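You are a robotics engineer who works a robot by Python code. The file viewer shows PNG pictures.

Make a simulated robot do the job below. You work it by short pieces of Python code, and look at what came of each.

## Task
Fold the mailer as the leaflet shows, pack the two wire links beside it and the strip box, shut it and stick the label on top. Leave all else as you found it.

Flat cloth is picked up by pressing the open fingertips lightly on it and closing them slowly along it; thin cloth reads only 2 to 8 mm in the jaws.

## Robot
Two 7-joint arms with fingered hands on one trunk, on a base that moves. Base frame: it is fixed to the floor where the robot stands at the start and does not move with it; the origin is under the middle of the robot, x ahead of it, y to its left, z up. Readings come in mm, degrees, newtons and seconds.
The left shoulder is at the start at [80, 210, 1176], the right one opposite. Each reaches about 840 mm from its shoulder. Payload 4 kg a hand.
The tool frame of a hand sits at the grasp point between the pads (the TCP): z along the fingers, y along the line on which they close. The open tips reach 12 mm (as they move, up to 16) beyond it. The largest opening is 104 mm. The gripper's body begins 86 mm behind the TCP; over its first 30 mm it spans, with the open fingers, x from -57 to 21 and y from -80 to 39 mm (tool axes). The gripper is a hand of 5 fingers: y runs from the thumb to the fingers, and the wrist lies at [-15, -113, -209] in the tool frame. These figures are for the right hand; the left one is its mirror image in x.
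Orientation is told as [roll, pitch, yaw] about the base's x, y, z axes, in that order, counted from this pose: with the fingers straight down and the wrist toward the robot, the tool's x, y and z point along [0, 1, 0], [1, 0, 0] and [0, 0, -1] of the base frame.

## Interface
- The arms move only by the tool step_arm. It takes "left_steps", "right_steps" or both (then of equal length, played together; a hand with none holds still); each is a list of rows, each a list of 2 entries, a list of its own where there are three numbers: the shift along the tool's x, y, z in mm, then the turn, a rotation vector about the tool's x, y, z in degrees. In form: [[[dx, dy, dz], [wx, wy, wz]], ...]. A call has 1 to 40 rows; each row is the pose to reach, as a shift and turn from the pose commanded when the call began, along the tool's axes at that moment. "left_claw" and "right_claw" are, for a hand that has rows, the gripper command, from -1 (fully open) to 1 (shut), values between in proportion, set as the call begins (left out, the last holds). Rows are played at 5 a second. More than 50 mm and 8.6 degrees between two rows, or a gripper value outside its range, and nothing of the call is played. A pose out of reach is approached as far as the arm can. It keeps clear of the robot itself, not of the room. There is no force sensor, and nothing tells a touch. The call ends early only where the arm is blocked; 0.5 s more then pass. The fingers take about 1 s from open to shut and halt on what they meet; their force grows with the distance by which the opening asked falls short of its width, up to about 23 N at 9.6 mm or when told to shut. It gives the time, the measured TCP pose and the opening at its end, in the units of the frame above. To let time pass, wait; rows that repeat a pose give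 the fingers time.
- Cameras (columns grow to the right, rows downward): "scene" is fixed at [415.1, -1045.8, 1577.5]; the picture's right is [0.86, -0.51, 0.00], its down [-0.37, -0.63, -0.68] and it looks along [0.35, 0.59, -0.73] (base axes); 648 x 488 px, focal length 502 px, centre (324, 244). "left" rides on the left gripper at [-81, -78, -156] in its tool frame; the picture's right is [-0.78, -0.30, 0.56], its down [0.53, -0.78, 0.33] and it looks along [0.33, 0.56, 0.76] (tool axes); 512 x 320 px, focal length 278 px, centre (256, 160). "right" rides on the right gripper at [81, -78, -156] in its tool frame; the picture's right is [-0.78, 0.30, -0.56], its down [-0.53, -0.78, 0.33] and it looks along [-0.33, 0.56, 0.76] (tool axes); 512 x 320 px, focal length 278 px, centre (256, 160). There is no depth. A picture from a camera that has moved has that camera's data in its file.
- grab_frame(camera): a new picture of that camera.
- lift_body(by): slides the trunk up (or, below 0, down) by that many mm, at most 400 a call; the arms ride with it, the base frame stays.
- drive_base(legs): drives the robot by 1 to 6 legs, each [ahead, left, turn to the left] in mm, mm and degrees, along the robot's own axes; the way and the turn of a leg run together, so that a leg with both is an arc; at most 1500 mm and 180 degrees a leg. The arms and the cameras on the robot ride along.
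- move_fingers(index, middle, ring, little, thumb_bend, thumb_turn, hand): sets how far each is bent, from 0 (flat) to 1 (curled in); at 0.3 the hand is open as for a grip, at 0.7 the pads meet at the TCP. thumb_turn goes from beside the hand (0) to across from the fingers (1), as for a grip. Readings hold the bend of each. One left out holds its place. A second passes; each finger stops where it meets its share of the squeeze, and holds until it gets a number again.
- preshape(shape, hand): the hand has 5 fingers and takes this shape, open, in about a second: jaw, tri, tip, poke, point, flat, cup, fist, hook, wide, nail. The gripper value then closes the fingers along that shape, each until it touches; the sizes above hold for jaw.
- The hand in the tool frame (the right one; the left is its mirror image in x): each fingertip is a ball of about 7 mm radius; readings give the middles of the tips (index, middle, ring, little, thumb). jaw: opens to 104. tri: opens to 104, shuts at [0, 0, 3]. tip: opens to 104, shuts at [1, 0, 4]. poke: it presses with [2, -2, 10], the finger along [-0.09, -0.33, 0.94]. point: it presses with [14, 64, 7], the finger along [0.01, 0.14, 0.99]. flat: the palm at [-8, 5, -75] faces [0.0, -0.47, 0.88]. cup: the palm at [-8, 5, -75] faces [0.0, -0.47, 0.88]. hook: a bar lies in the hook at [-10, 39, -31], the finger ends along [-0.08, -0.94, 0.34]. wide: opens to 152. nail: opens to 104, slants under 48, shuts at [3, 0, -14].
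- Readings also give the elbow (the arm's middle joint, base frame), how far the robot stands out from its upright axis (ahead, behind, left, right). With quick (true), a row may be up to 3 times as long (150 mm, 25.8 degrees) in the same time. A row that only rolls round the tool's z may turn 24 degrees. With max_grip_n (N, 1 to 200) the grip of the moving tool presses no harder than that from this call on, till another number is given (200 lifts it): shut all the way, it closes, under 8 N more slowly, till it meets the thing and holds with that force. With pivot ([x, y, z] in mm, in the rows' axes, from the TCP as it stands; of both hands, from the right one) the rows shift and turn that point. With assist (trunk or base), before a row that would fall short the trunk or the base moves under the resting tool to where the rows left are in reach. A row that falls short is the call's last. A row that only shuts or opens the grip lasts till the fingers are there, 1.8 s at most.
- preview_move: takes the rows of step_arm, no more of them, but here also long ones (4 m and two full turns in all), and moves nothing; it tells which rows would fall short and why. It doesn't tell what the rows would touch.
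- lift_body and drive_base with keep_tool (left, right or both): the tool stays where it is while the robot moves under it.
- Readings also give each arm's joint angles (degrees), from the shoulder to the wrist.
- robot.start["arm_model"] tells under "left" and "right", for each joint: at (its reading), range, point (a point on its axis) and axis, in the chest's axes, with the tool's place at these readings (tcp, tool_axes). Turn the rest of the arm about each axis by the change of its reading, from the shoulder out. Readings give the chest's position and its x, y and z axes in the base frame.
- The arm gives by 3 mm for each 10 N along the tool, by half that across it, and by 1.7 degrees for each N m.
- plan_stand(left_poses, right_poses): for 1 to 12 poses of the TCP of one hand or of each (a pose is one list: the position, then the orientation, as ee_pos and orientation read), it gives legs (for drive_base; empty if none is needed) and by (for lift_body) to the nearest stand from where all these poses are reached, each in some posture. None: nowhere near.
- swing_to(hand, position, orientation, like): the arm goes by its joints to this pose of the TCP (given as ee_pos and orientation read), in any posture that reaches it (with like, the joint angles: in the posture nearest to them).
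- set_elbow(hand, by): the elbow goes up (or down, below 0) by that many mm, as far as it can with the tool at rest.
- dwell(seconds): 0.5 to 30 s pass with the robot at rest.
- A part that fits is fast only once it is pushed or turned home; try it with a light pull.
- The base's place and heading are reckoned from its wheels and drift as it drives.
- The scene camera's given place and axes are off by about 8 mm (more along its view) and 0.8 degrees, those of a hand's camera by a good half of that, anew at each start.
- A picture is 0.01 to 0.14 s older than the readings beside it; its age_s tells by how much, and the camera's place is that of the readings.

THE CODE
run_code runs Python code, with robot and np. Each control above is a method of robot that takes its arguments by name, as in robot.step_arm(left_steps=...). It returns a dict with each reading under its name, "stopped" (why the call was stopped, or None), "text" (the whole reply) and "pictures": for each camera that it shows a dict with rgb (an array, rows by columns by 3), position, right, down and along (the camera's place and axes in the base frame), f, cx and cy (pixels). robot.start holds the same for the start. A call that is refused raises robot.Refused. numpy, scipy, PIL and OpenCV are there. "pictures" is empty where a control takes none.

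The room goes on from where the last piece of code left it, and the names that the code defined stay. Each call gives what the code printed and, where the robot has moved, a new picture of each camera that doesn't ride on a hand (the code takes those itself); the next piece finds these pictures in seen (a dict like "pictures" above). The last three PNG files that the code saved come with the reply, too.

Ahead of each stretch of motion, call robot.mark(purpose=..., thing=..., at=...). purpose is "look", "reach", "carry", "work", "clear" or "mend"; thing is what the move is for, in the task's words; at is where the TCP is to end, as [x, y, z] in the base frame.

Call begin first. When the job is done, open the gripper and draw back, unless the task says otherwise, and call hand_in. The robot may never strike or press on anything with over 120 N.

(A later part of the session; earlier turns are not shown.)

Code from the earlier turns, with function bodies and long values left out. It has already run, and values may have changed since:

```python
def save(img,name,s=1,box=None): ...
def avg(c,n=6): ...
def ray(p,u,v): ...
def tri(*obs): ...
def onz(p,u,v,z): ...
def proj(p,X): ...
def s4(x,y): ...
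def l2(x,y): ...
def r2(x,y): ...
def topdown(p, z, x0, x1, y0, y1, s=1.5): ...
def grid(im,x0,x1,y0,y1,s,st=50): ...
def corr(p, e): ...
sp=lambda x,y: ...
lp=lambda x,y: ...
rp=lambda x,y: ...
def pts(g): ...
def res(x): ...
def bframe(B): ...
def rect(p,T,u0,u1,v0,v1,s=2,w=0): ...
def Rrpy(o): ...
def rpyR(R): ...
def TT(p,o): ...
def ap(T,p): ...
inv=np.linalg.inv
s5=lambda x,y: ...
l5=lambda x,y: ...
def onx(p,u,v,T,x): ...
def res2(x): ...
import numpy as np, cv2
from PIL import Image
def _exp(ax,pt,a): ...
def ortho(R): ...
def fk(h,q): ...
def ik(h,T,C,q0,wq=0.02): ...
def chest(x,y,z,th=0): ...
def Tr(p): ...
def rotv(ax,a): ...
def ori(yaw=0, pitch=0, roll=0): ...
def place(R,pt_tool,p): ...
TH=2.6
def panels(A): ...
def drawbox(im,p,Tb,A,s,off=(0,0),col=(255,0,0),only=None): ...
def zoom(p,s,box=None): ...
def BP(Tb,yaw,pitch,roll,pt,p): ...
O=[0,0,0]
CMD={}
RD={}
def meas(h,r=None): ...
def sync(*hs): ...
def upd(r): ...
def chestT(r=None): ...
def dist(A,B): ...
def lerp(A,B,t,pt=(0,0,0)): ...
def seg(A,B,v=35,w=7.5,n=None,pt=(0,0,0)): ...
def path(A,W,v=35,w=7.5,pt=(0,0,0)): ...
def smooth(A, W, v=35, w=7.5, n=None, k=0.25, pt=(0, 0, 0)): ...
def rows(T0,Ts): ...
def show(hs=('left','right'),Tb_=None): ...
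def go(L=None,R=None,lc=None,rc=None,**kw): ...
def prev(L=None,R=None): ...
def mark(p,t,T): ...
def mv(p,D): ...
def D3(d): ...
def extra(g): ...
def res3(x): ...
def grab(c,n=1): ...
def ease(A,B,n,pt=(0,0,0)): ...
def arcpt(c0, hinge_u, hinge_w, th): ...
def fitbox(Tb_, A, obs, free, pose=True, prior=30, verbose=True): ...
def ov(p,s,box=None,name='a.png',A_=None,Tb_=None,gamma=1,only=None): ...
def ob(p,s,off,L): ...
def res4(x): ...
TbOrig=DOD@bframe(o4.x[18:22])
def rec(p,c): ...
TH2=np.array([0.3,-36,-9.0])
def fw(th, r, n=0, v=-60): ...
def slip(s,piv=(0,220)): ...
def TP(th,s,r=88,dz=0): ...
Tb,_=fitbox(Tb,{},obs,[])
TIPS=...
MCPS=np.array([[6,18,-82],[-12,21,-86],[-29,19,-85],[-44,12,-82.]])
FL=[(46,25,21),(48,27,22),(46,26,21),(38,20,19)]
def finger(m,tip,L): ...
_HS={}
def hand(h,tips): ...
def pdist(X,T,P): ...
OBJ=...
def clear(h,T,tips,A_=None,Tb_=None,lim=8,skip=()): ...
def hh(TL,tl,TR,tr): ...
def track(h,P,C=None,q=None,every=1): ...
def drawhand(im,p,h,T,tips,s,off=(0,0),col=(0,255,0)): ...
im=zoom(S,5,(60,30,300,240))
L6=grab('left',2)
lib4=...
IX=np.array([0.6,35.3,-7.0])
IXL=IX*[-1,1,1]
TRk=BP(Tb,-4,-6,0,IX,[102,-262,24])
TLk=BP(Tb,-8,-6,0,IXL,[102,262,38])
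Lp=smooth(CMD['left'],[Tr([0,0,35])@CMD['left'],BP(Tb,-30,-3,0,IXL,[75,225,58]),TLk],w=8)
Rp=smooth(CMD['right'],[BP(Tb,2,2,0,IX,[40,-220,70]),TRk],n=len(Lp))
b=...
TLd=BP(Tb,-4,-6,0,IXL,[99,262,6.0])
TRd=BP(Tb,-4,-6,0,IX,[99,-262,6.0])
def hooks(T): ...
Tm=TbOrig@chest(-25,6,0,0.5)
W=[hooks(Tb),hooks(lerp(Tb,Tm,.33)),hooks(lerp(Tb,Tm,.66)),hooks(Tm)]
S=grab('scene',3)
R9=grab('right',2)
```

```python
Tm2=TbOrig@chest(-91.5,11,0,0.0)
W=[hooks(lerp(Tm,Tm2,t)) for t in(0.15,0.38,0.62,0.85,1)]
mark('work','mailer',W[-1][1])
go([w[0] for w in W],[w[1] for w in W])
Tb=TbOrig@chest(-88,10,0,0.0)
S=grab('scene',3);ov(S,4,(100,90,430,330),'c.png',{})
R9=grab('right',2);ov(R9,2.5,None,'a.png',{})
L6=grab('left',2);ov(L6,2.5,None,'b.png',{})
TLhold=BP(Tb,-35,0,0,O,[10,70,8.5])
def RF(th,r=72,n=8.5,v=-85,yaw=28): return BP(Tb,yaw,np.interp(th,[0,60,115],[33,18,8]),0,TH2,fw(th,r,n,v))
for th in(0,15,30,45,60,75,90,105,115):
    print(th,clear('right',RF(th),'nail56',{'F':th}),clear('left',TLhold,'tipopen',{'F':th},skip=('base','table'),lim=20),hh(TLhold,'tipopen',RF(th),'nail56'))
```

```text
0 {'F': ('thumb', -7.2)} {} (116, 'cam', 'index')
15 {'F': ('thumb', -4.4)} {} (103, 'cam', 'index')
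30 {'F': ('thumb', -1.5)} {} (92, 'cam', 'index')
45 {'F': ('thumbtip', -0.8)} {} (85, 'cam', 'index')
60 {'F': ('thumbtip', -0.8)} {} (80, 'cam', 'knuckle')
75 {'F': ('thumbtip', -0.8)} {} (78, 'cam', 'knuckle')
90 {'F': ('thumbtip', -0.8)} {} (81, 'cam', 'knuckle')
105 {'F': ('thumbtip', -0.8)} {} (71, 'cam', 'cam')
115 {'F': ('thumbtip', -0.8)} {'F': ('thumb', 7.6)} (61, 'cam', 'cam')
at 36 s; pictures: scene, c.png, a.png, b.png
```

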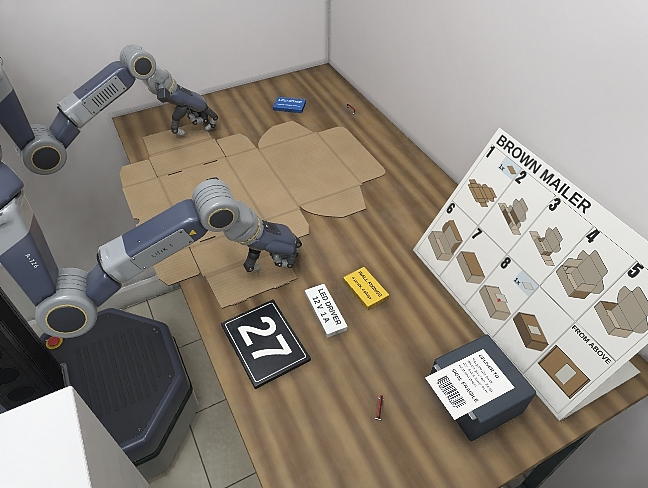

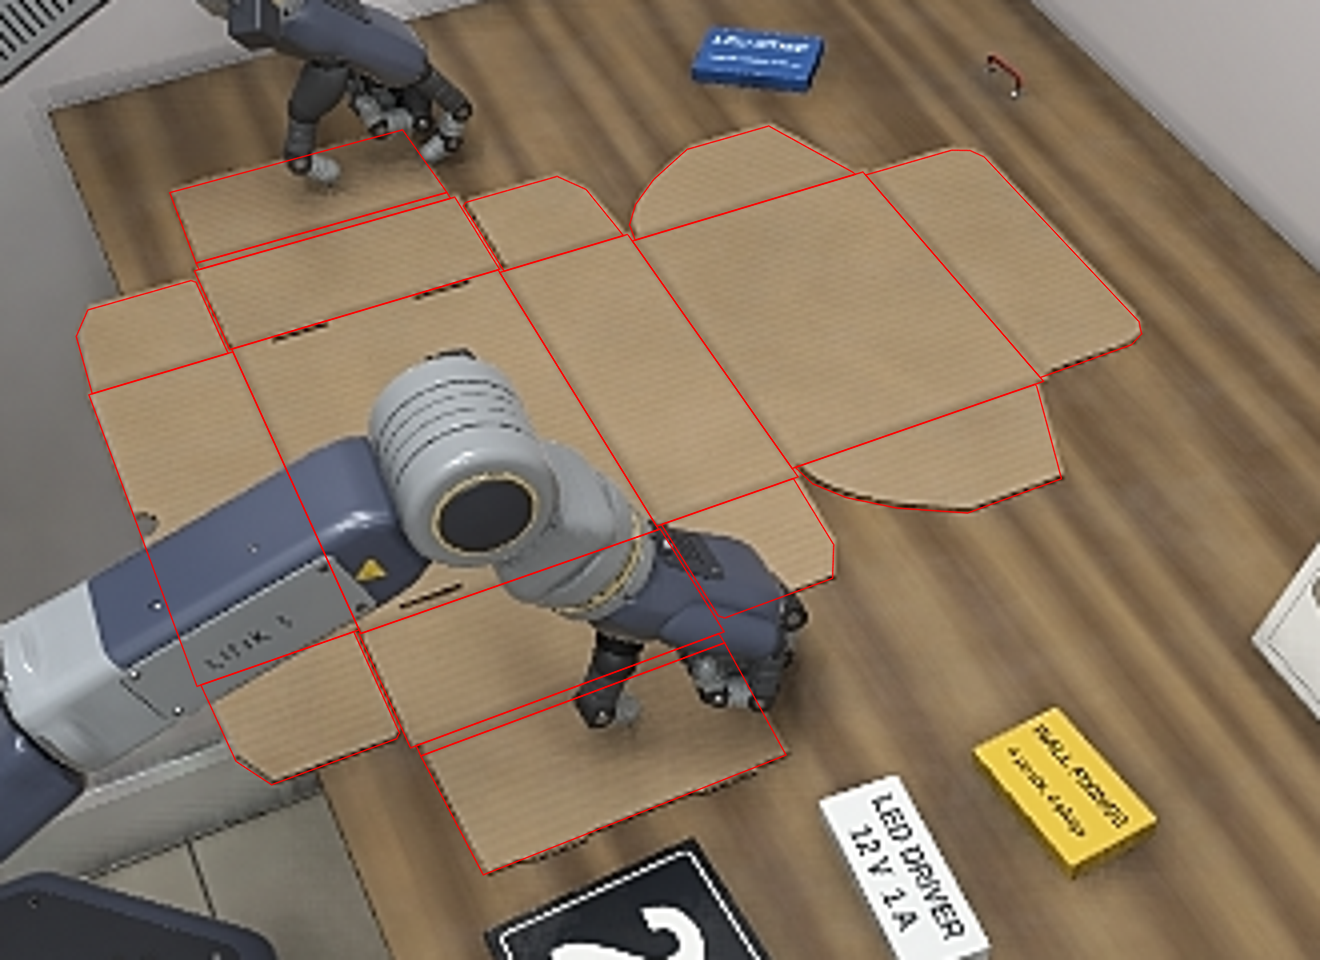

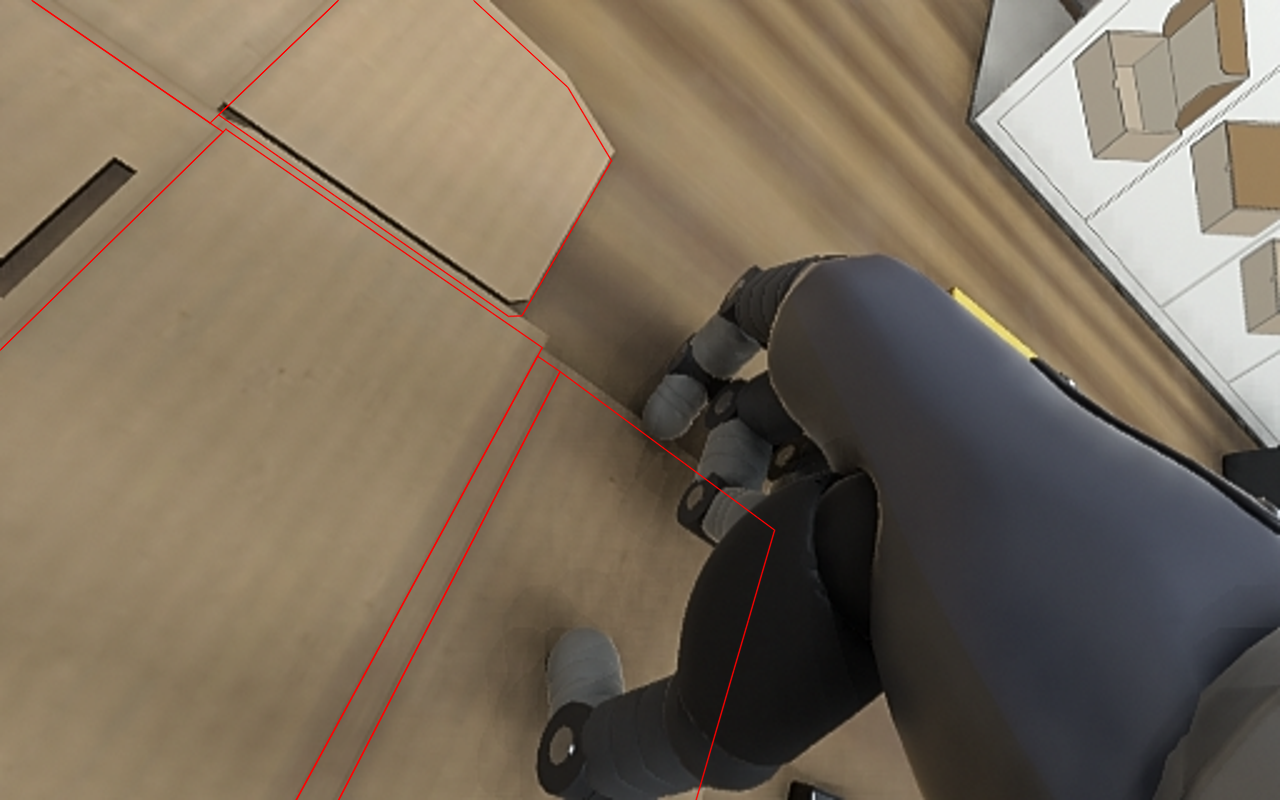

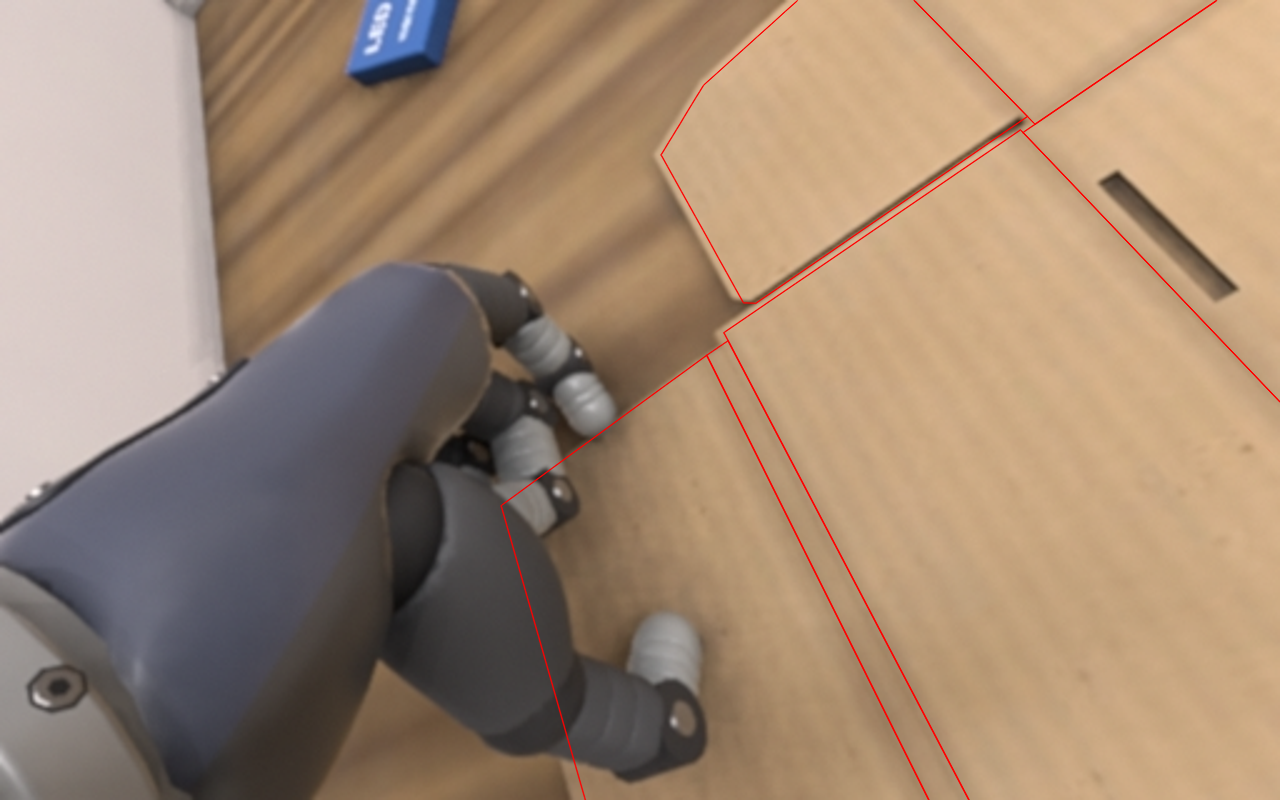

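```python
Tb=TbOrig@chest(-86.5,10,0,0.0)
TLhold=BP(Tb,-35,0,0,O,[14,70,9.0])
Lp=smooth(CMD['left'],[Tr([3,0,30])@CMD['left'],BP(Tb,-33,0,0,O,[16,85,45]),TLhold],n=14)
def RF(th,r=72,n=8.5,v=-85,yaw=26): return BP(Tb,yaw,np.interp(th,[-20,0,60,115],[33,33,18,8]),0,TH2,fw(th,r,n,v))
W=[Tr([3,0,35])@CMD['right'],BP(Tb,20,22,0,TH2,[-150,-135,45]),BP(Tb,26,32,0,TH2,[-205,-100,25]),BP(Tb,26,33,0,TH2,[-203,-98,-20]),BP(Tb,26,33,0,TH2,[-160,-85,-19])]
Rp=smooth(CMD['right'],W,pt=TH2,v=28)
Lp=Lp+[Lp[-1]]*(len(Rp)-len(Lp))
for i,(a,b) in enumerate(zip(Lp,Rp)): print(i,clear('left',a,'tipopen',{}),clear('right',b,'nail56',{}),hh(a,'tipopen',b,'nail56'))
track('right',Rp,every=4);prev(Lp,Rp)
```

```text
0 {'table': ('indextip', 3.1)} {} (300, 'cam', 'cam')
1 {} {} (281, 'cam', 'cam')
2 {} {} (262, 'cam', 'cam')
3 {} {} (247, 'cam', 'cam')
4 {} {} (234, 'cam', 'cam')
5 {} {} (225, 'cam', 'cam')
6 {} {} (221, 'cam', 'cam')
7 {} {} (215, 'cam', 'index')
8 {} {} (191, 'cam', 'index')
9 {} {} (171, 'cam', 'index')
10 {} {} (161, 'cam', 'index')
11 {} {} (161, 'cam', 'index')
12 {} {} (150, 'cam', 'index')
13 {'base': ('indextip', -3.8), 'table': ('indextip', -1.2)} {'F': ('thumb', 2.3)} (126, 'cam', 'index')
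   right 0 e 0.0 [ 46.  19. -39.  99.  15. -82.  -3.] elb [ 306. -399.  888.] wr [ 572. -424. 1026.]
   right 4 e 0.0 [ 50. -14. -33. 122.  16. -71. -30.] elb [ 199. -264.  889.] wr [ 449. -375. 1013.]
   right 8 e 0.0 [ 36. -47. -12. 130.  47. -50. -71.] elb [  75. -183.  987.] wr [ 335. -335.  974.]
   right 12 e 0.0 [  28.  -53.   -6.  114.   85.  -44. -111.] elb [  43. -198. 1012.] wr [ 290. -315.  887.]
   right 13 e 0.0 [  29.  -49.  -11.  113.   78.  -41. -105.] elb [  57. -201.  993.] wr [ 317. -309.  887.]
left every row is in reach
left fingertips at the last pose, as now bent (base frame): [[682.0, -104.0, 798.0], [657.0, -73.0, 837.0], [664.0, -58.0, 845.0], [671.0, -48.0, 852.0], [626.0, -60.0, 799.0]]
right every row is in reach
right fingertips at the last pose, as now bent (base frame): [[526.0, -204.0, 799.0], [480.0, -233.0, 810.0], [480.0, -250.0, 815.0], [480.0, -262.0, 820.0], [471.0, -227.0, 761.0]]
at 36 s; pictures: scene
```

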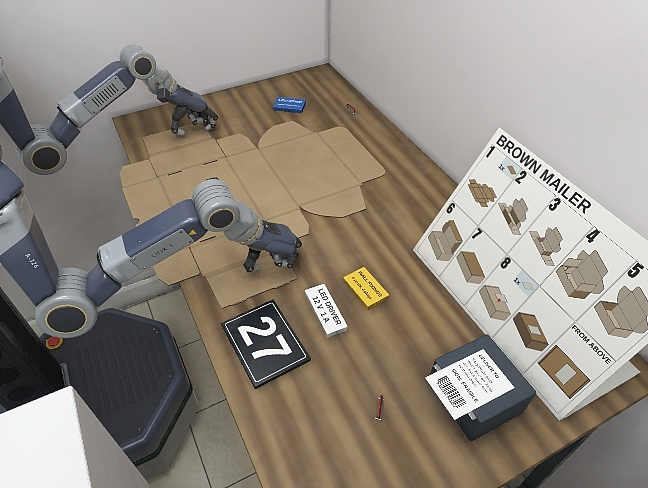

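```python
Lp2=Lp[:-1]+[lerp(Lp[-2],TLhold,0.65),TLhold]
mark('reach','mailer front wall',Rp[-1])
go(Lp2,Rp,lc=-1);show()
F_=[RF(th) for th in(-2,8,19,31,43,55,67,79,91,102,110,114)]
mark('work','mailer front wall',F_[-1])
go(None,F_);show()
Ra=grab('right',1);Sa=grab('scene',1)
out=[RF(104),RF(92),RF(82,r=76),Tr([-3,0,18])@RF(78,r=80),Tr([-5,0,42])@RF(78,r=80)]
mark('clear','mailer front wall',out[-1])
go(None,out);show(['right'])
S=grab('scene',3);R9=grab('right',2);L6=grab('left',2)
ov(Ra,2,None,'a.png',{'F':114},only=['F','base','eFL','eFR'])
ov(S,5,(90,90,330,310),'c.png',{'F':90},only=['F','base','eFL','eFR'])
ov(L6,2.5,None,'b.png',{'F':90},only=['F','base','eFL','eFR'])
```

```text
left tcp(box) [12.8 72.9 10.9] err [-1.2  2.9  1.9] [ 0.2 -0.1  0.2] gap 93.7 nail bend [0.3, 0.93, 0.95, 0.96, 0.33, 0.98]
   tips tool [[-0.2, 59.5, 2.1], [9.4, -4.6, -47.7], [24.8, -7.1, -55.5], [37.1, -8.0, -62.3], [-0.6, -59.9, 1.1]]
   tips box [[61.6, 38.8, 8.8], [14.3, 83.1, 58.6], [21.0, 97.2, 66.5], [27.3, 107.8, 73.3], [-36.7, 106.6, 9.8]]
   q [-9.7, 9.2, -5.3, 101.2, 12.9, -75.2, -19.3] elbow [314.5, 88.8, 873.3]
right tcp(box) [-128.  -70.   -7.] err [ 0.4 -0.1 -0.1] [-0.1  0.2 -0.1] gap 55.6 nail bend [0.53, 0.93, 0.95, 0.96, 0.38, 1.0]
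   tips tool [[0.6, 35.3, -7.0], [-9.4, -3.1, -47.3], [-24.5, -7.4, -54.9], [-36.2, -8.0, -61.8], [0.3, -36.5, -8.8]]
   tips box [[-104.9, -58.1, 18.0], [-149.2, -90.8, 31.1], [-149.6, -107.7, 35.1], [-148.3, -120.1, 40.6], [-160.0, -85.2, -19.4]]
   q [-29.7, -45.5, 1.8, 113.5, 49.7, 2.8, -47.5] elbow [57.0, -428.3, 978.3]
clock 41.0 chest [192.5, -113.9, 1176.2]
left tcp(box) [15.1 71.7 13.5] err [1.1 1.7 4.5] [-0.2 -0.7  0.3] gap 86.5 nail bend [0.37, 0.93, 0.95, 0.96, 0.38, 0.98]
   tips tool [[-0.6, 48.9, 4.4], [9.4, -4.6, -47.7], [24.8, -7.1, -55.5], [37.1, -8.0, -62.3], [-1.7, -54.5, 1.4]]
   tips box [[55.0, 43.4, 9.7], [16.0, 82.2, 61.2], [22.6, 96.3, 69.0], [28.8, 107.0, 75.9], [-30.7, 101.4, 11.4]]
   q [-9.7, 9.2, -5.2, 101.6, 12.9, -75.0, -19.2] elbow [312.5, 90.1, 879.1]
right tcp(box) [-34.2 -70.1  66.9] err [-2.5 -1.   0.2] [-0.   0.1 -0.3] gap 55.6 nail bend [0.53, 0.93, 0.95, 0.96, 0.38, 1.0]
   tips tool [[0.6, 35.3, -7.0], [-9.4, -3.1, -47.3], [-24.5, -7.4, -54.9], [-36.2, -8.0, -61.8], [0.3, -36.5, -8.8]]
   tips box [[-3.8, -54.9, 78.8], [-38.9, -82.8, 113.3], [-37.1, -98.7, 120.2], [-33.5, -110.0, 127.0], [-68.0, -86.1, 70.5]]
   q [15.9, -4.2, -28.4, 122.1, 8.0, -74.5, -12.9] elbow [219.4, -323.3, 879.2]
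clock 44.2 chest [192.9, -113.8, 1176.1]
right tcp(box) [-82.6 -69.  119.8] err [ 0.3  0.3 -0.4] [-0.1 -0.1 -0. ] gap 55.5 nail bend [0.53, 0.93, 0.95, 0.96, 0.38, 1.0]
   tips tool [[0.6, 35.3, -7.0], [-9.4, -3.1, -47.3], [-24.5, -7.4, -54.9], [-36.2, -8.0, -61.8], [0.3, -36.5, -8.8]]
   tips box [[-53.8, -54.3, 135.6], [-92.1, -84.0, 164.8], [-91.0, -100.2, 171.0], [-88.0, -111.8, 177.6], [-116.5, -85.2, 119.0]]
   q [16.7, -16.1, -29.2, 137.7, 6.3, -73.7, -17.0] elbow [164.6, -301.4, 891.3]
clock 47.0 chest [194.1, -112.3, 1177.7]
at 51 s; pictures: scene, a.png, c.png, b.png
```

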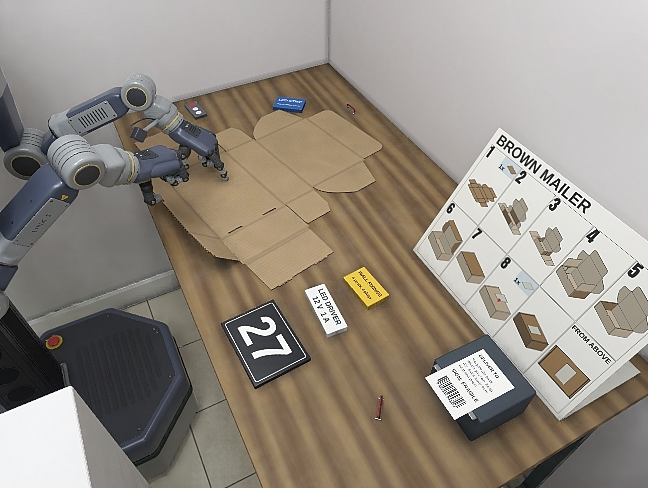

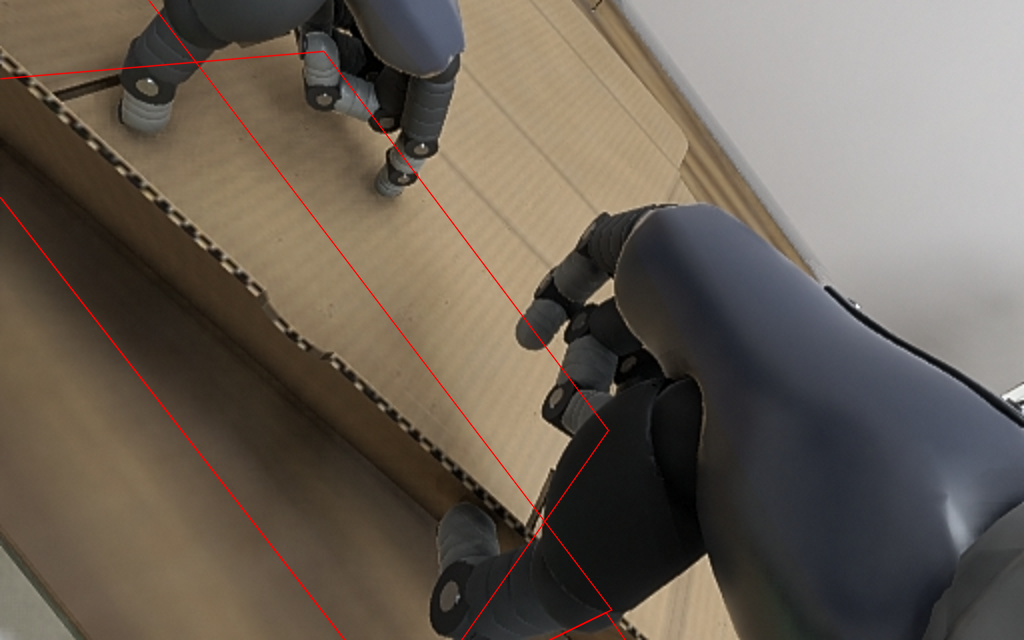

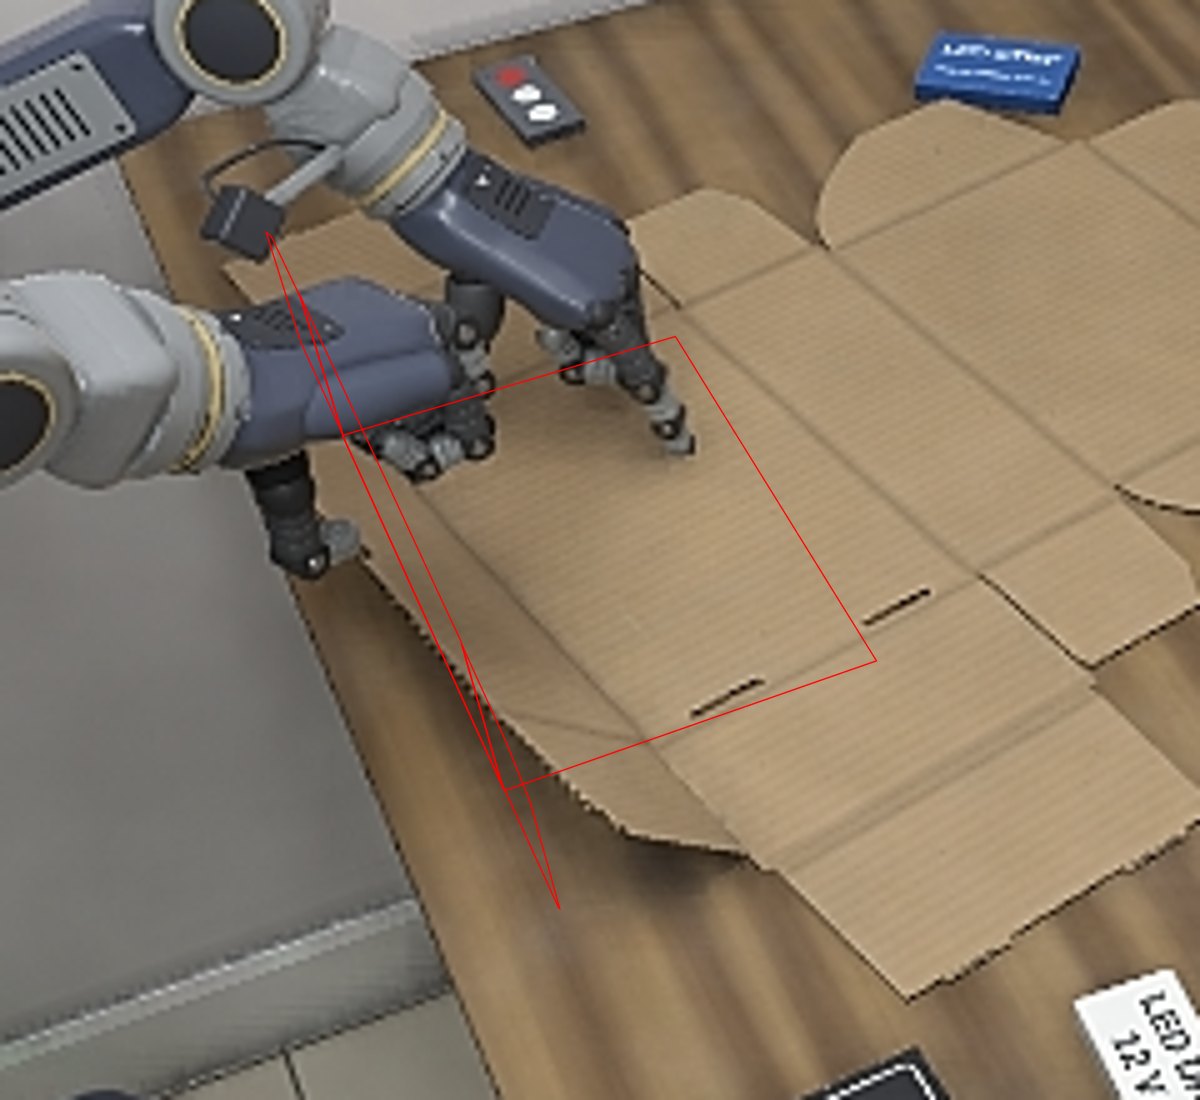

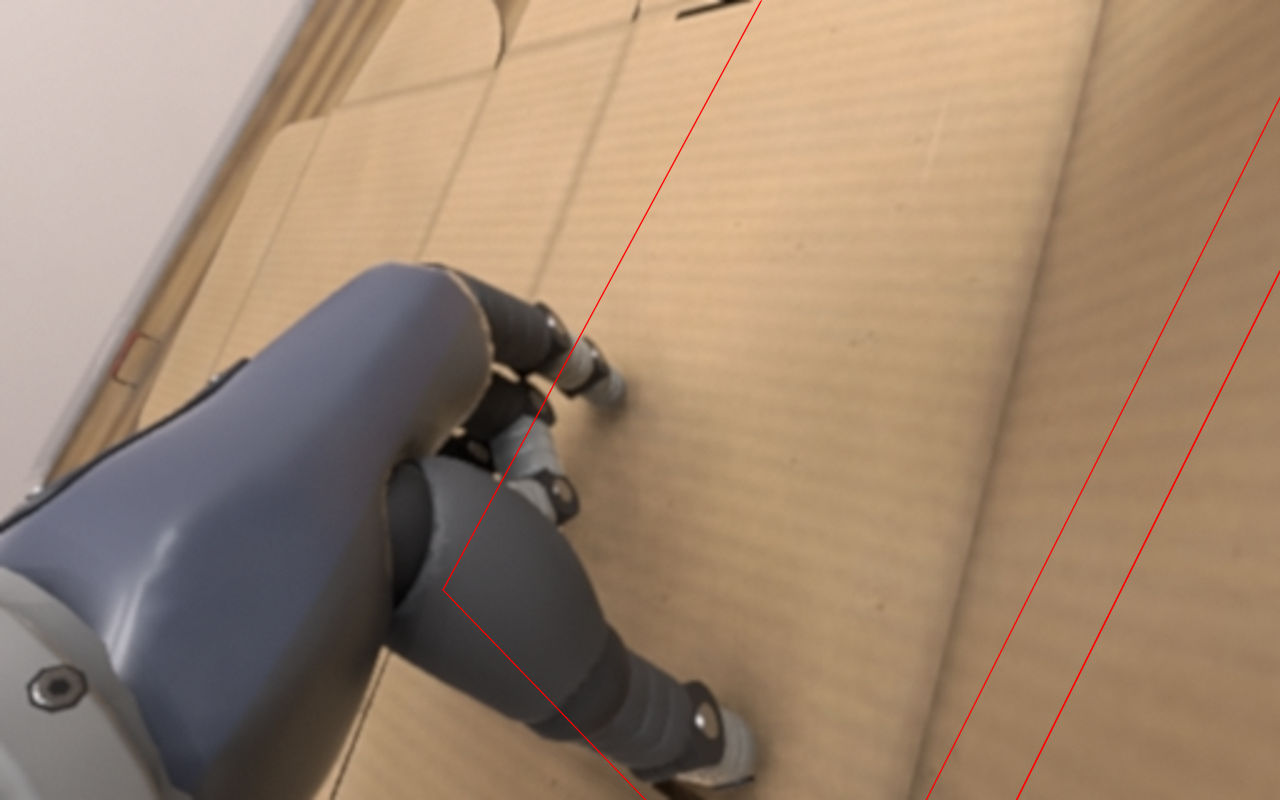

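```python
upd(robot.grab_frame(camera='scene')) if False else None
S=grab('scene',4);ov(S,4,(100,90,430,330),'c.png')
R9=grab('right',2);ov(R9,2.5,None,'a.png')
ov(Sa,4,(100,90,430,330),'b.png')
r=robot.grab_frame(camera='left');print(r['text'])
```

```text
taken
at 57 s; pictures: c.png, a.png, b.png
```

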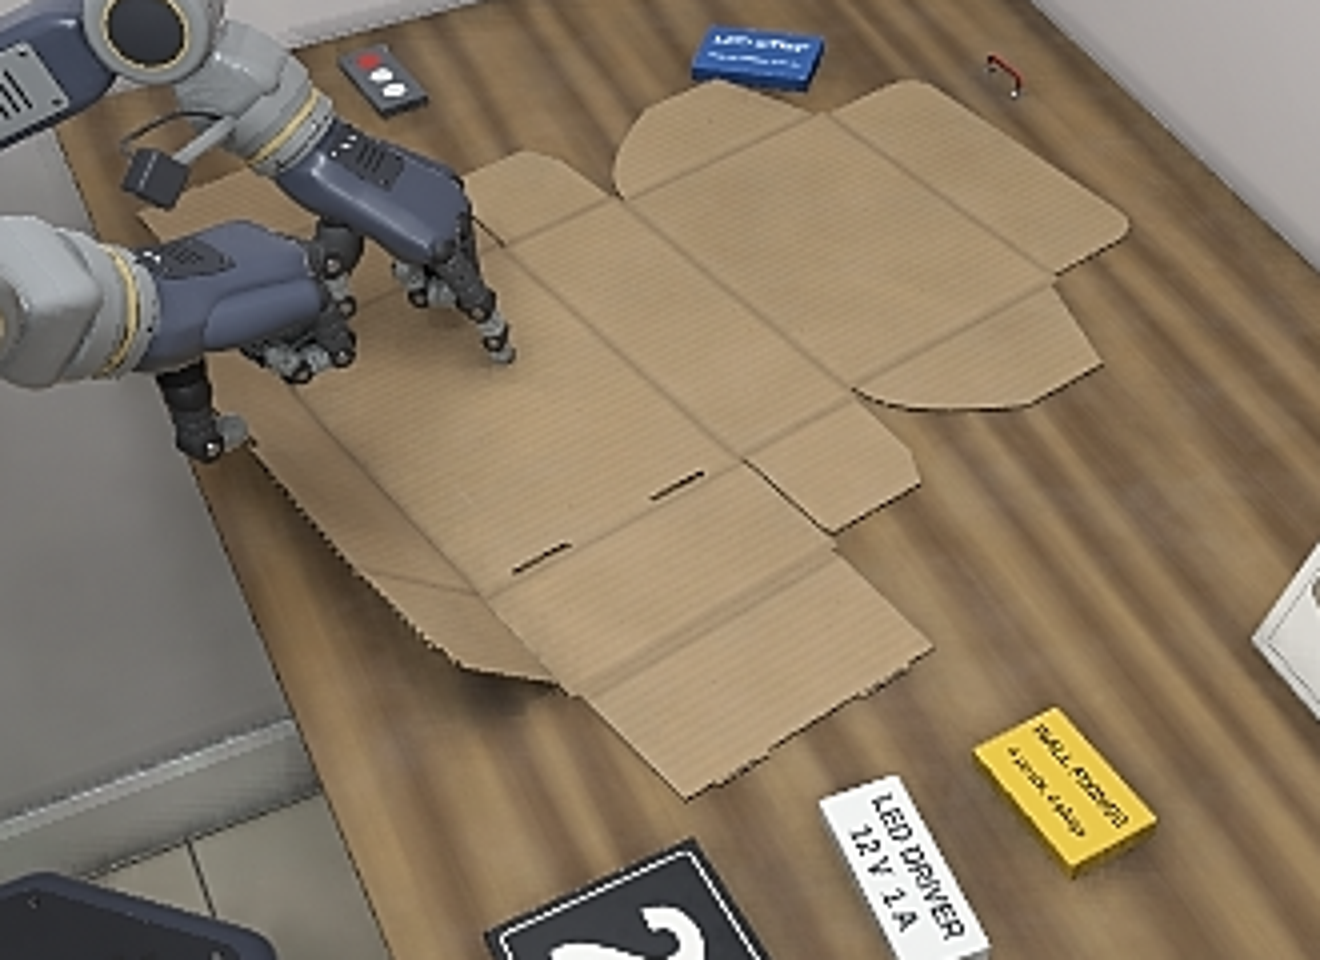

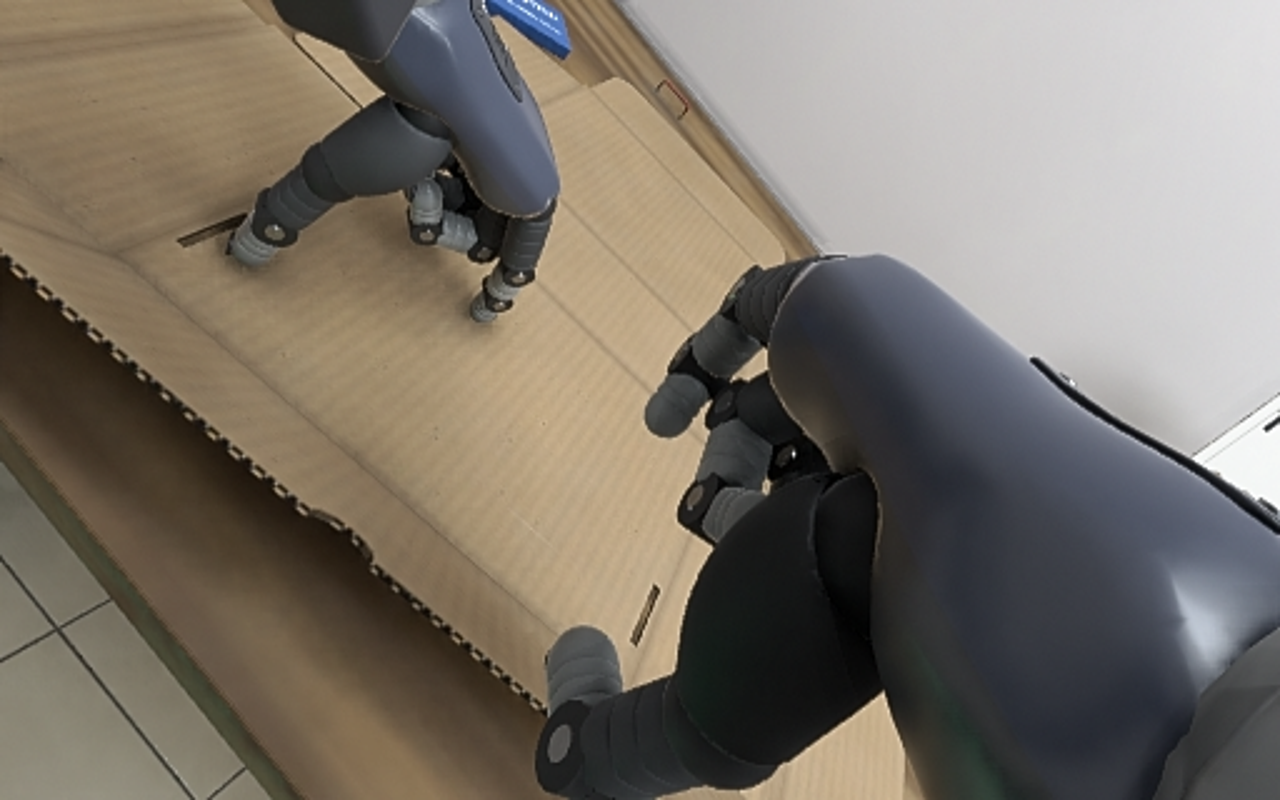

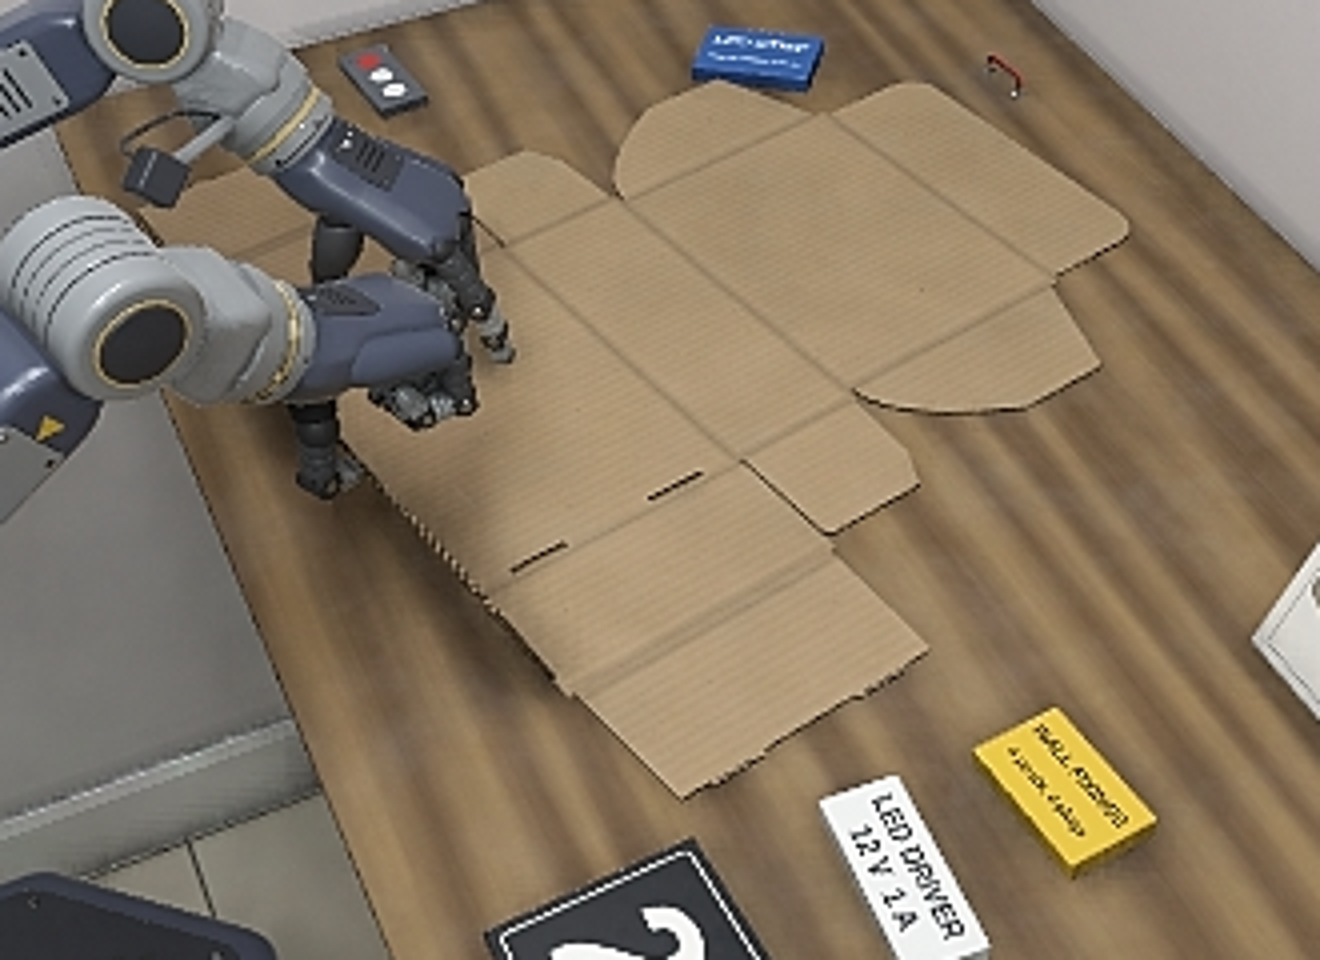

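```python
oS=[('base',(-45.7,-127),542,558),('base',(45.7,-127),677,486),('iR',(-80,-313.6),688,800),('iR',(80,-313.6),934,648),('dR',(310,-201),1103,364),('dL',(310,201),716,81)]
obs=ob(S,4,(100,90),oS+[('F',(-174.2,-130.3),371,576),('eFR',(-157,-212),464,666)])
obs+=ob(R9,2.5,(0,0),[('F',(-174.2,11.1),306,511),('F',(-174.2,-11.1),374,563),('base',(-45.7,-127),646,615)])
Tb1,A=fitbox(Tb@chest(45,0,0,13),{'F':50},obs,['F']);print(inv(TbOrig)@Tb1,np.degrees(np.arctan2(*(inv(TbOrig)@Tb1)[[1,0],0])))
obs=ob(Sa,4,(100,90),[('base',(-45.7,-127),539,558),('base',(45.7,-127),675,486),('iR',(-80,-313.6),684,800),('iR',(80,-313.6),929,650)])+[(Ra,'F',(-174.2,11.1),262/2,296/2),(Ra,'F',(-174.2,-11.1),330/2,358/2)]
fitbox(Tb1,{'F':80},obs,['F'])
Tb=Tb1
ov(S,4,(100,90,430,330),'c.png',A)
R9=grab('right',1);ov(R9,2.5,None,'a.png',A)
ov(R9,14,(70,50,150,120),'b.png',gamma=0.8)
```

```text
shift [-5.66  9.78 -1.19] {'F': 43.5} res [ 0.1 -0.   0.2  0.1 -0.6 -0.8 -0.7 -0.4 -0.3 -0.1  0.4 -0.3 -3.1 -1.3  0.7  0.5  1.9  0.2 -0.7  0.1  0.2 -0. ]
[[  0.98  -0.2    0.   -49.22]
 [  0.2    0.98   0.    18.26]
 [  0.     0.     1.     0.  ]
 [  0.     0.     0.     1.  ]] 11.805208789919712
shift [ 0.07  0.78 -0.45] {'F': 69.7} res [ 0.3 -0.1  0.2  0.2 -1.  -0.7 -0.3 -0.4  0.  -0.1  0.1  0.3]
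at 59 s; pictures: c.png, a.png, b.png
```

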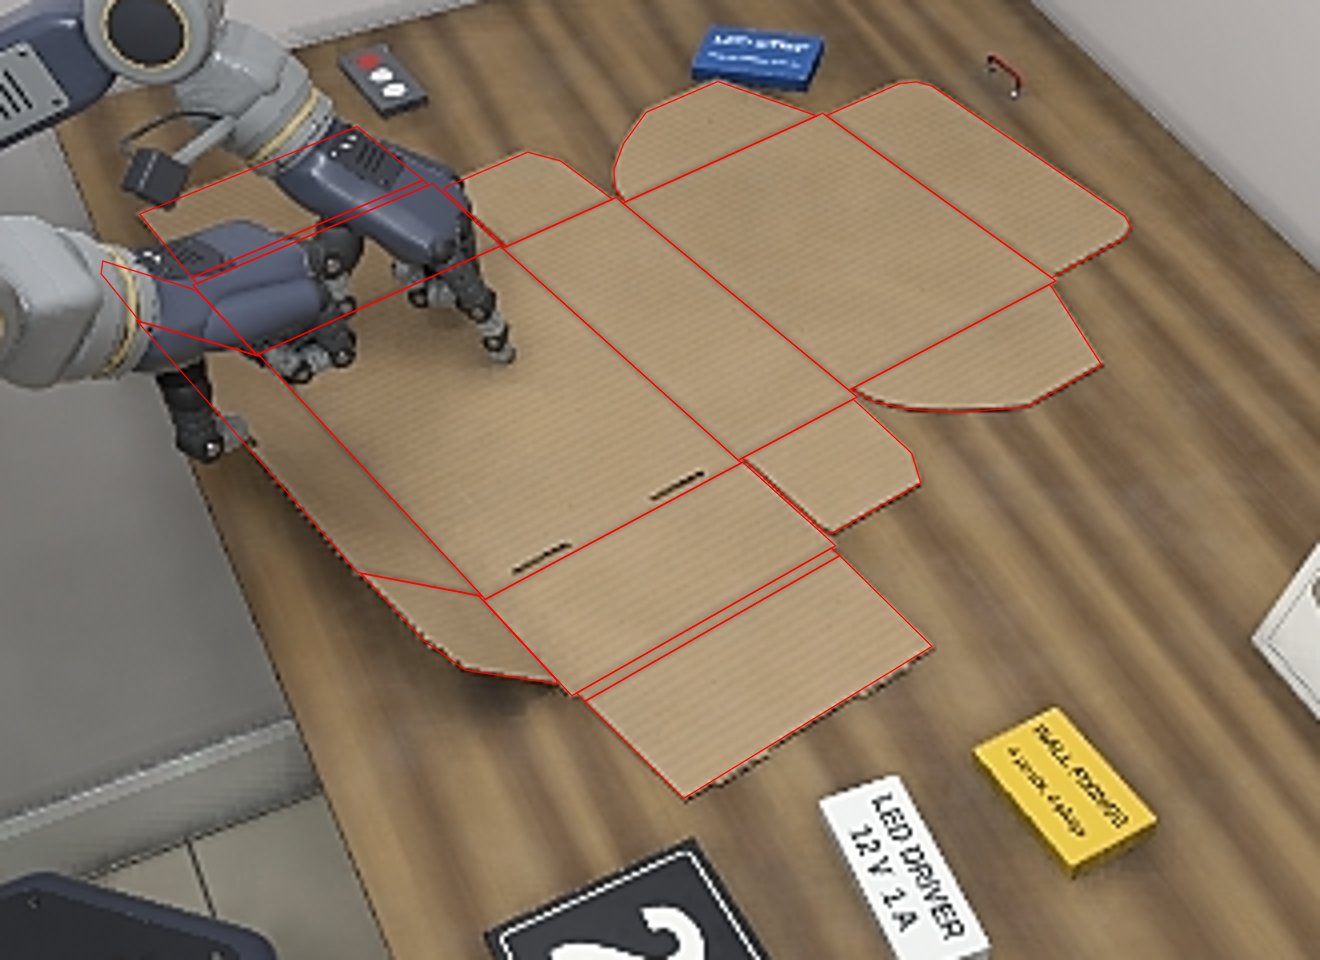

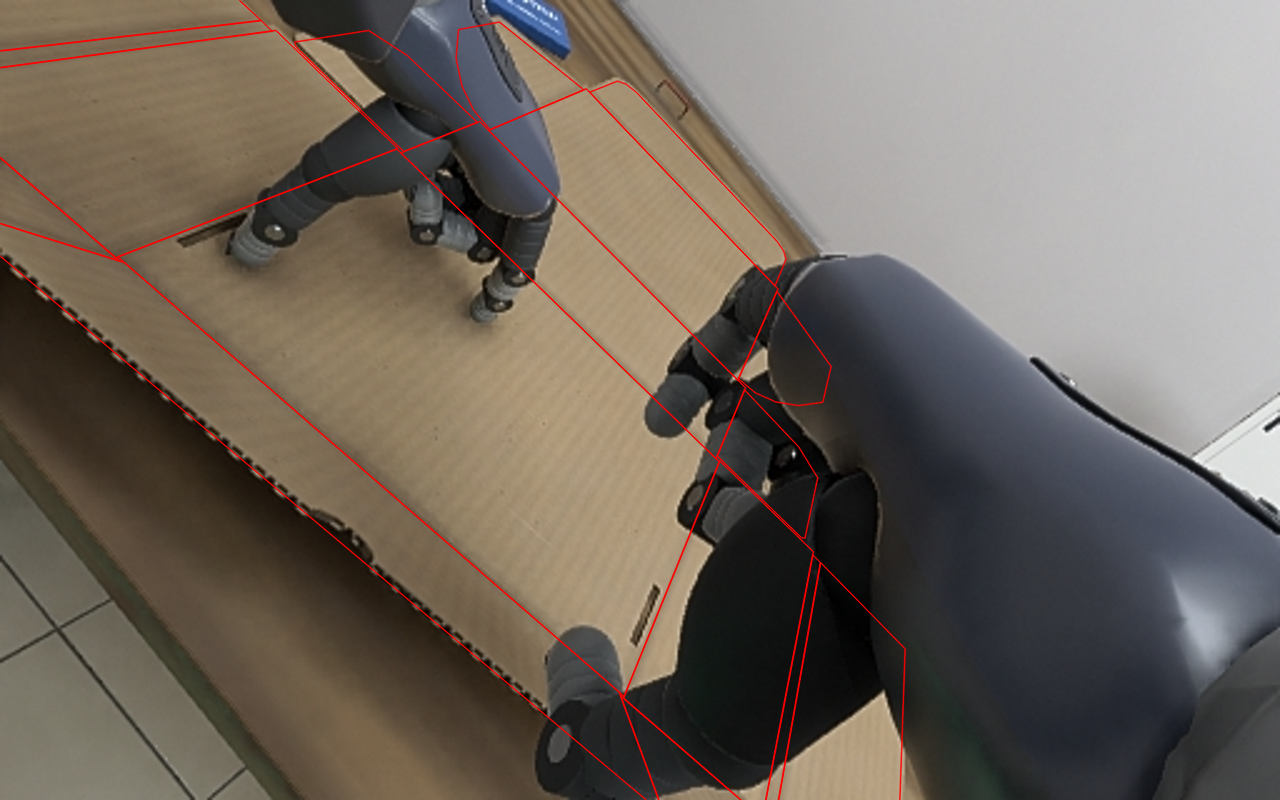

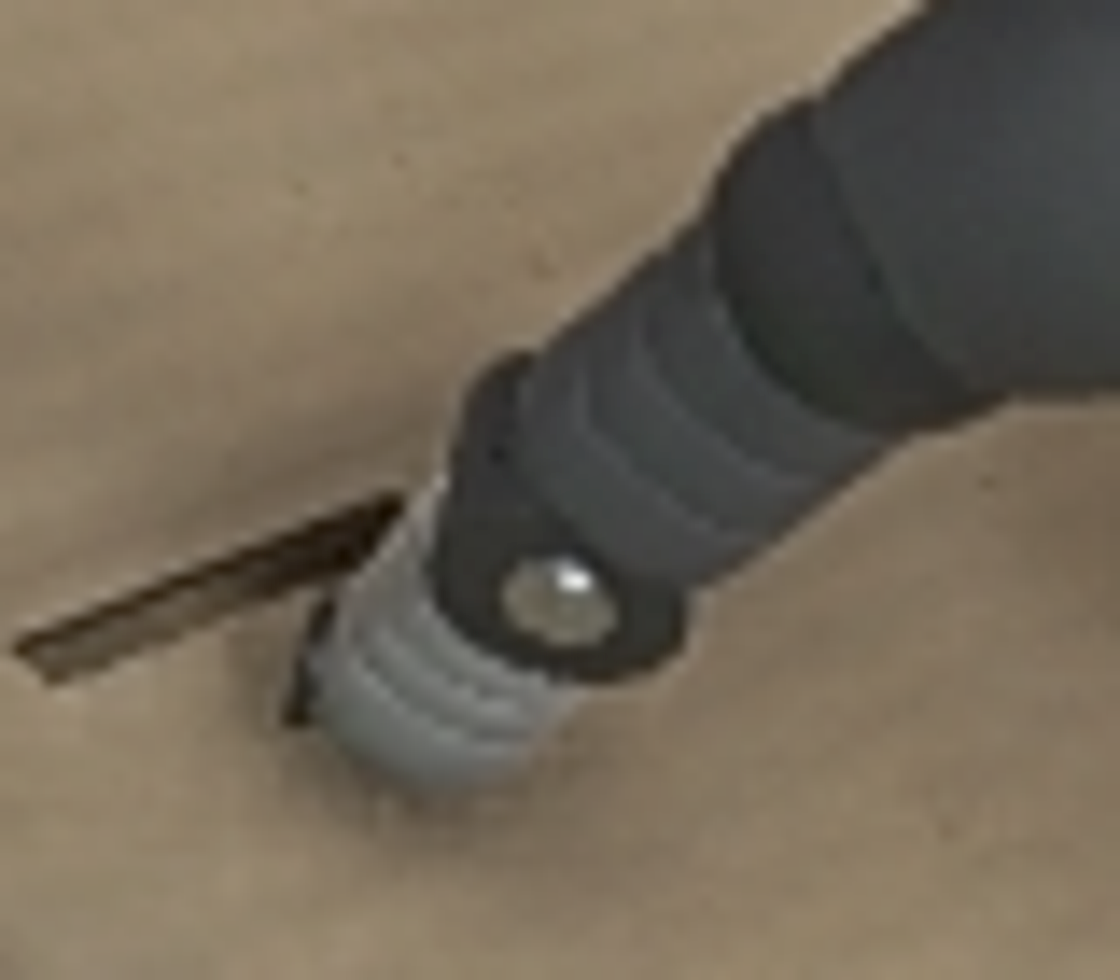

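```python
r=robot.grab_frame(camera='left');print(list(r.keys()))
def jaw(g):
    t=g/104.;a=np.array(TIPS['shut'],float);b=np.array(TIPS['jaw'],float);P=a*(1-t)+b*t;P[:,2]+=14*t*(1-t);return P.round(1).tolist()
def mir(t): return (np.array(t)*[-1,1,1]).tolist()
THJ=np.array(jaw(50)[4]);print(THJ)
TLhold=BP(Tb,-58,0,0,O,[22,55,7.0])
def RF(th,r=73,n=8.5,v=-52,yaw=14): return BP(Tb,yaw,np.interp(th,[30,43,90,125],[36,34,12,0]),0,THJ,fw(th,r,n,v))
for th in(43,60,75,90,105,115,122):
    print(th,clear('right',RF(th),jaw(50),{'F':th}),clear('left',TLhold,'jaw',{'F':th},skip=('base','table'),lim=20),hh(TLhold,'jaw',RF(th),jaw(50)))
track('right',[RF(th) for th in(43,60,90,122)]);track('left',[TLhold]);
```

```text
['stopped', 'text', 'taken', 'pictures']
[  0. -33.   6.]
43 {'F': ('thumb', -2.7)} {'B': ('ringtip', 2.1), 'oL': ('thumbtip', 18.1)} (100, 'cam', 'index')
60 {'F': ('thumbtip', -0.8)} {'B': ('ringtip', 2.1), 'oL': ('thumbtip', 18.1)} (90, 'cam', 'index')
75 {'F': ('thumbtip', -0.8)} {'B': ('ringtip', 2.1), 'oL': ('thumbtip', 18.1)} (84, 'cam', 'knuckle')
90 {'F': ('thumbtip', -0.8)} {'B': ('ringtip', 2.1), 'oL': ('thumbtip', 18.1)} (70, 'knuckle', 'index')
105 {'F': ('thumbtip', -0.8)} {'B': ('ringtip', 2.1), 'oL': ('thumbtip', 18.1)} (56, 'knuckle', 'index')
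115 {'F': ('thumbtip', -0.8)} {'B': ('ringtip', 2.1), 'oL': ('thumbtip', 18.1)} (49, 'cam', 'cam')
122 {'F': ('thumbtip', -0.8)} {'B': ('ringtip', 2.1), 'oL': ('thumbtip', 18.1)} (42, 'cam', 'cam')
   right 0 e 0.0 [ -1. -35.  -7. 124.  42. -26. -49.] elb [  70. -319.  945.] wr [ 370. -304.  958.]
   right 1 e 0.0 [  8. -26. -16. 127.  19. -44. -29.] elb [ 115. -302.  915.] wr [ 404. -294.  998.]
   right 2 e 0.0 [  4.  -1. -21. 121.   7. -72.  -8.] elb [ 238. -330.  878.] wr [ 479. -273. 1048.]
   right 3 e 0.0 [  1.  17. -21. 107.   8. -84.  -2.] elb [ 327. -337.  885.] wr [ 555. -252. 1061.]
   left 0 e 0.0 [ -7.  18.  -5.  90.  22. -77. -33.] elb [356.  82. 886.] wr [626.   7. 996.]
at 61 s; pictures: none, as the robot has not moved
```

```python
TLhold=BP(Tb,-58,0,0,O,[17,55,7.0])
TLup=Tr([0,0,24])@TLhold
Lp=smooth(CMD['left'],[Tr([0,0,22])@CMD['left'],TLup],n=5)
W=[BP(Tb,14,25,0,THJ,[-190,-56,100]),BP(Tb,14,36,0,THJ,[-186,-55,42])]
Rp=smooth(CMD['right'],W,n=5,pt=THJ)
for b in Rp: print(clear('right',b,'nail56',A),clear('right',b,'jaw',A))
mark('mend','mailer front wall',RF(43))
go(Lp,Rp)
upd(robot.preshape(shape='jaw',hand='left'));upd(robot.preshape(shape='jaw',hand='right'));show()
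```

```text
{} {}
{} {}
{} {}
{} {}
{} {}
left tcp(box) [16.4 55.6 32. ] err [-0.6  0.6  1. ] [-0.1 -0.1  0.2] gap 101.0 jaw bend [0.32, 0.3, 0.3, 0.31, 0.3, 0.97]
   tips tool [[-6.3, 57.8, 1.9], [10.6, 59.3, 4.6], [28.0, 59.3, 0.3], [43.3, 56.3, -20.0], [0.2, -59.5, 0.9]]
   tips box [[41.9, 3.3, 30.2], [57.0, 11.1, 27.5], [71.7, 20.3, 31.8], [83.0, 31.1, 52.1], [-15.1, 106.0, 31.0]]
   q [-7.1, 18.7, -4.6, 94.5, 21.6, -81.6, -31.5] elbow [362.6, 76.8, 884.6]
right tcp(box) [-165.   -48.5   65.8] err [-1.5  0.9 -0.5] [-0.1  0.1  0.2] gap 95.8 jaw bend [0.31, 0.33, 0.35, 0.4, 0.34, 0.97]
   tips tool [[5.9, 57.5, 3.2], [-10.0, 55.8, 4.8], [-27.1, 51.1, 2.5], [-43.5, 49.4, -15.9], [2.2, -59.7, 2.0]]
   tips box [[-119.5, -30.8, 96.9], [-116.1, -46.4, 94.6], [-116.8, -64.2, 93.8], [-124.6, -83.1, 107.7], [-211.3, -58.0, 29.2]]
   q [-16.5, -47.1, 0.5, 125.9, 56.5, -11.0, -58.7] elbow [34.0, -382.2, 986.9]
clock 65.1 chest [194.2, -112.8, 1177.7]
at 65 s; pictures: scene
```

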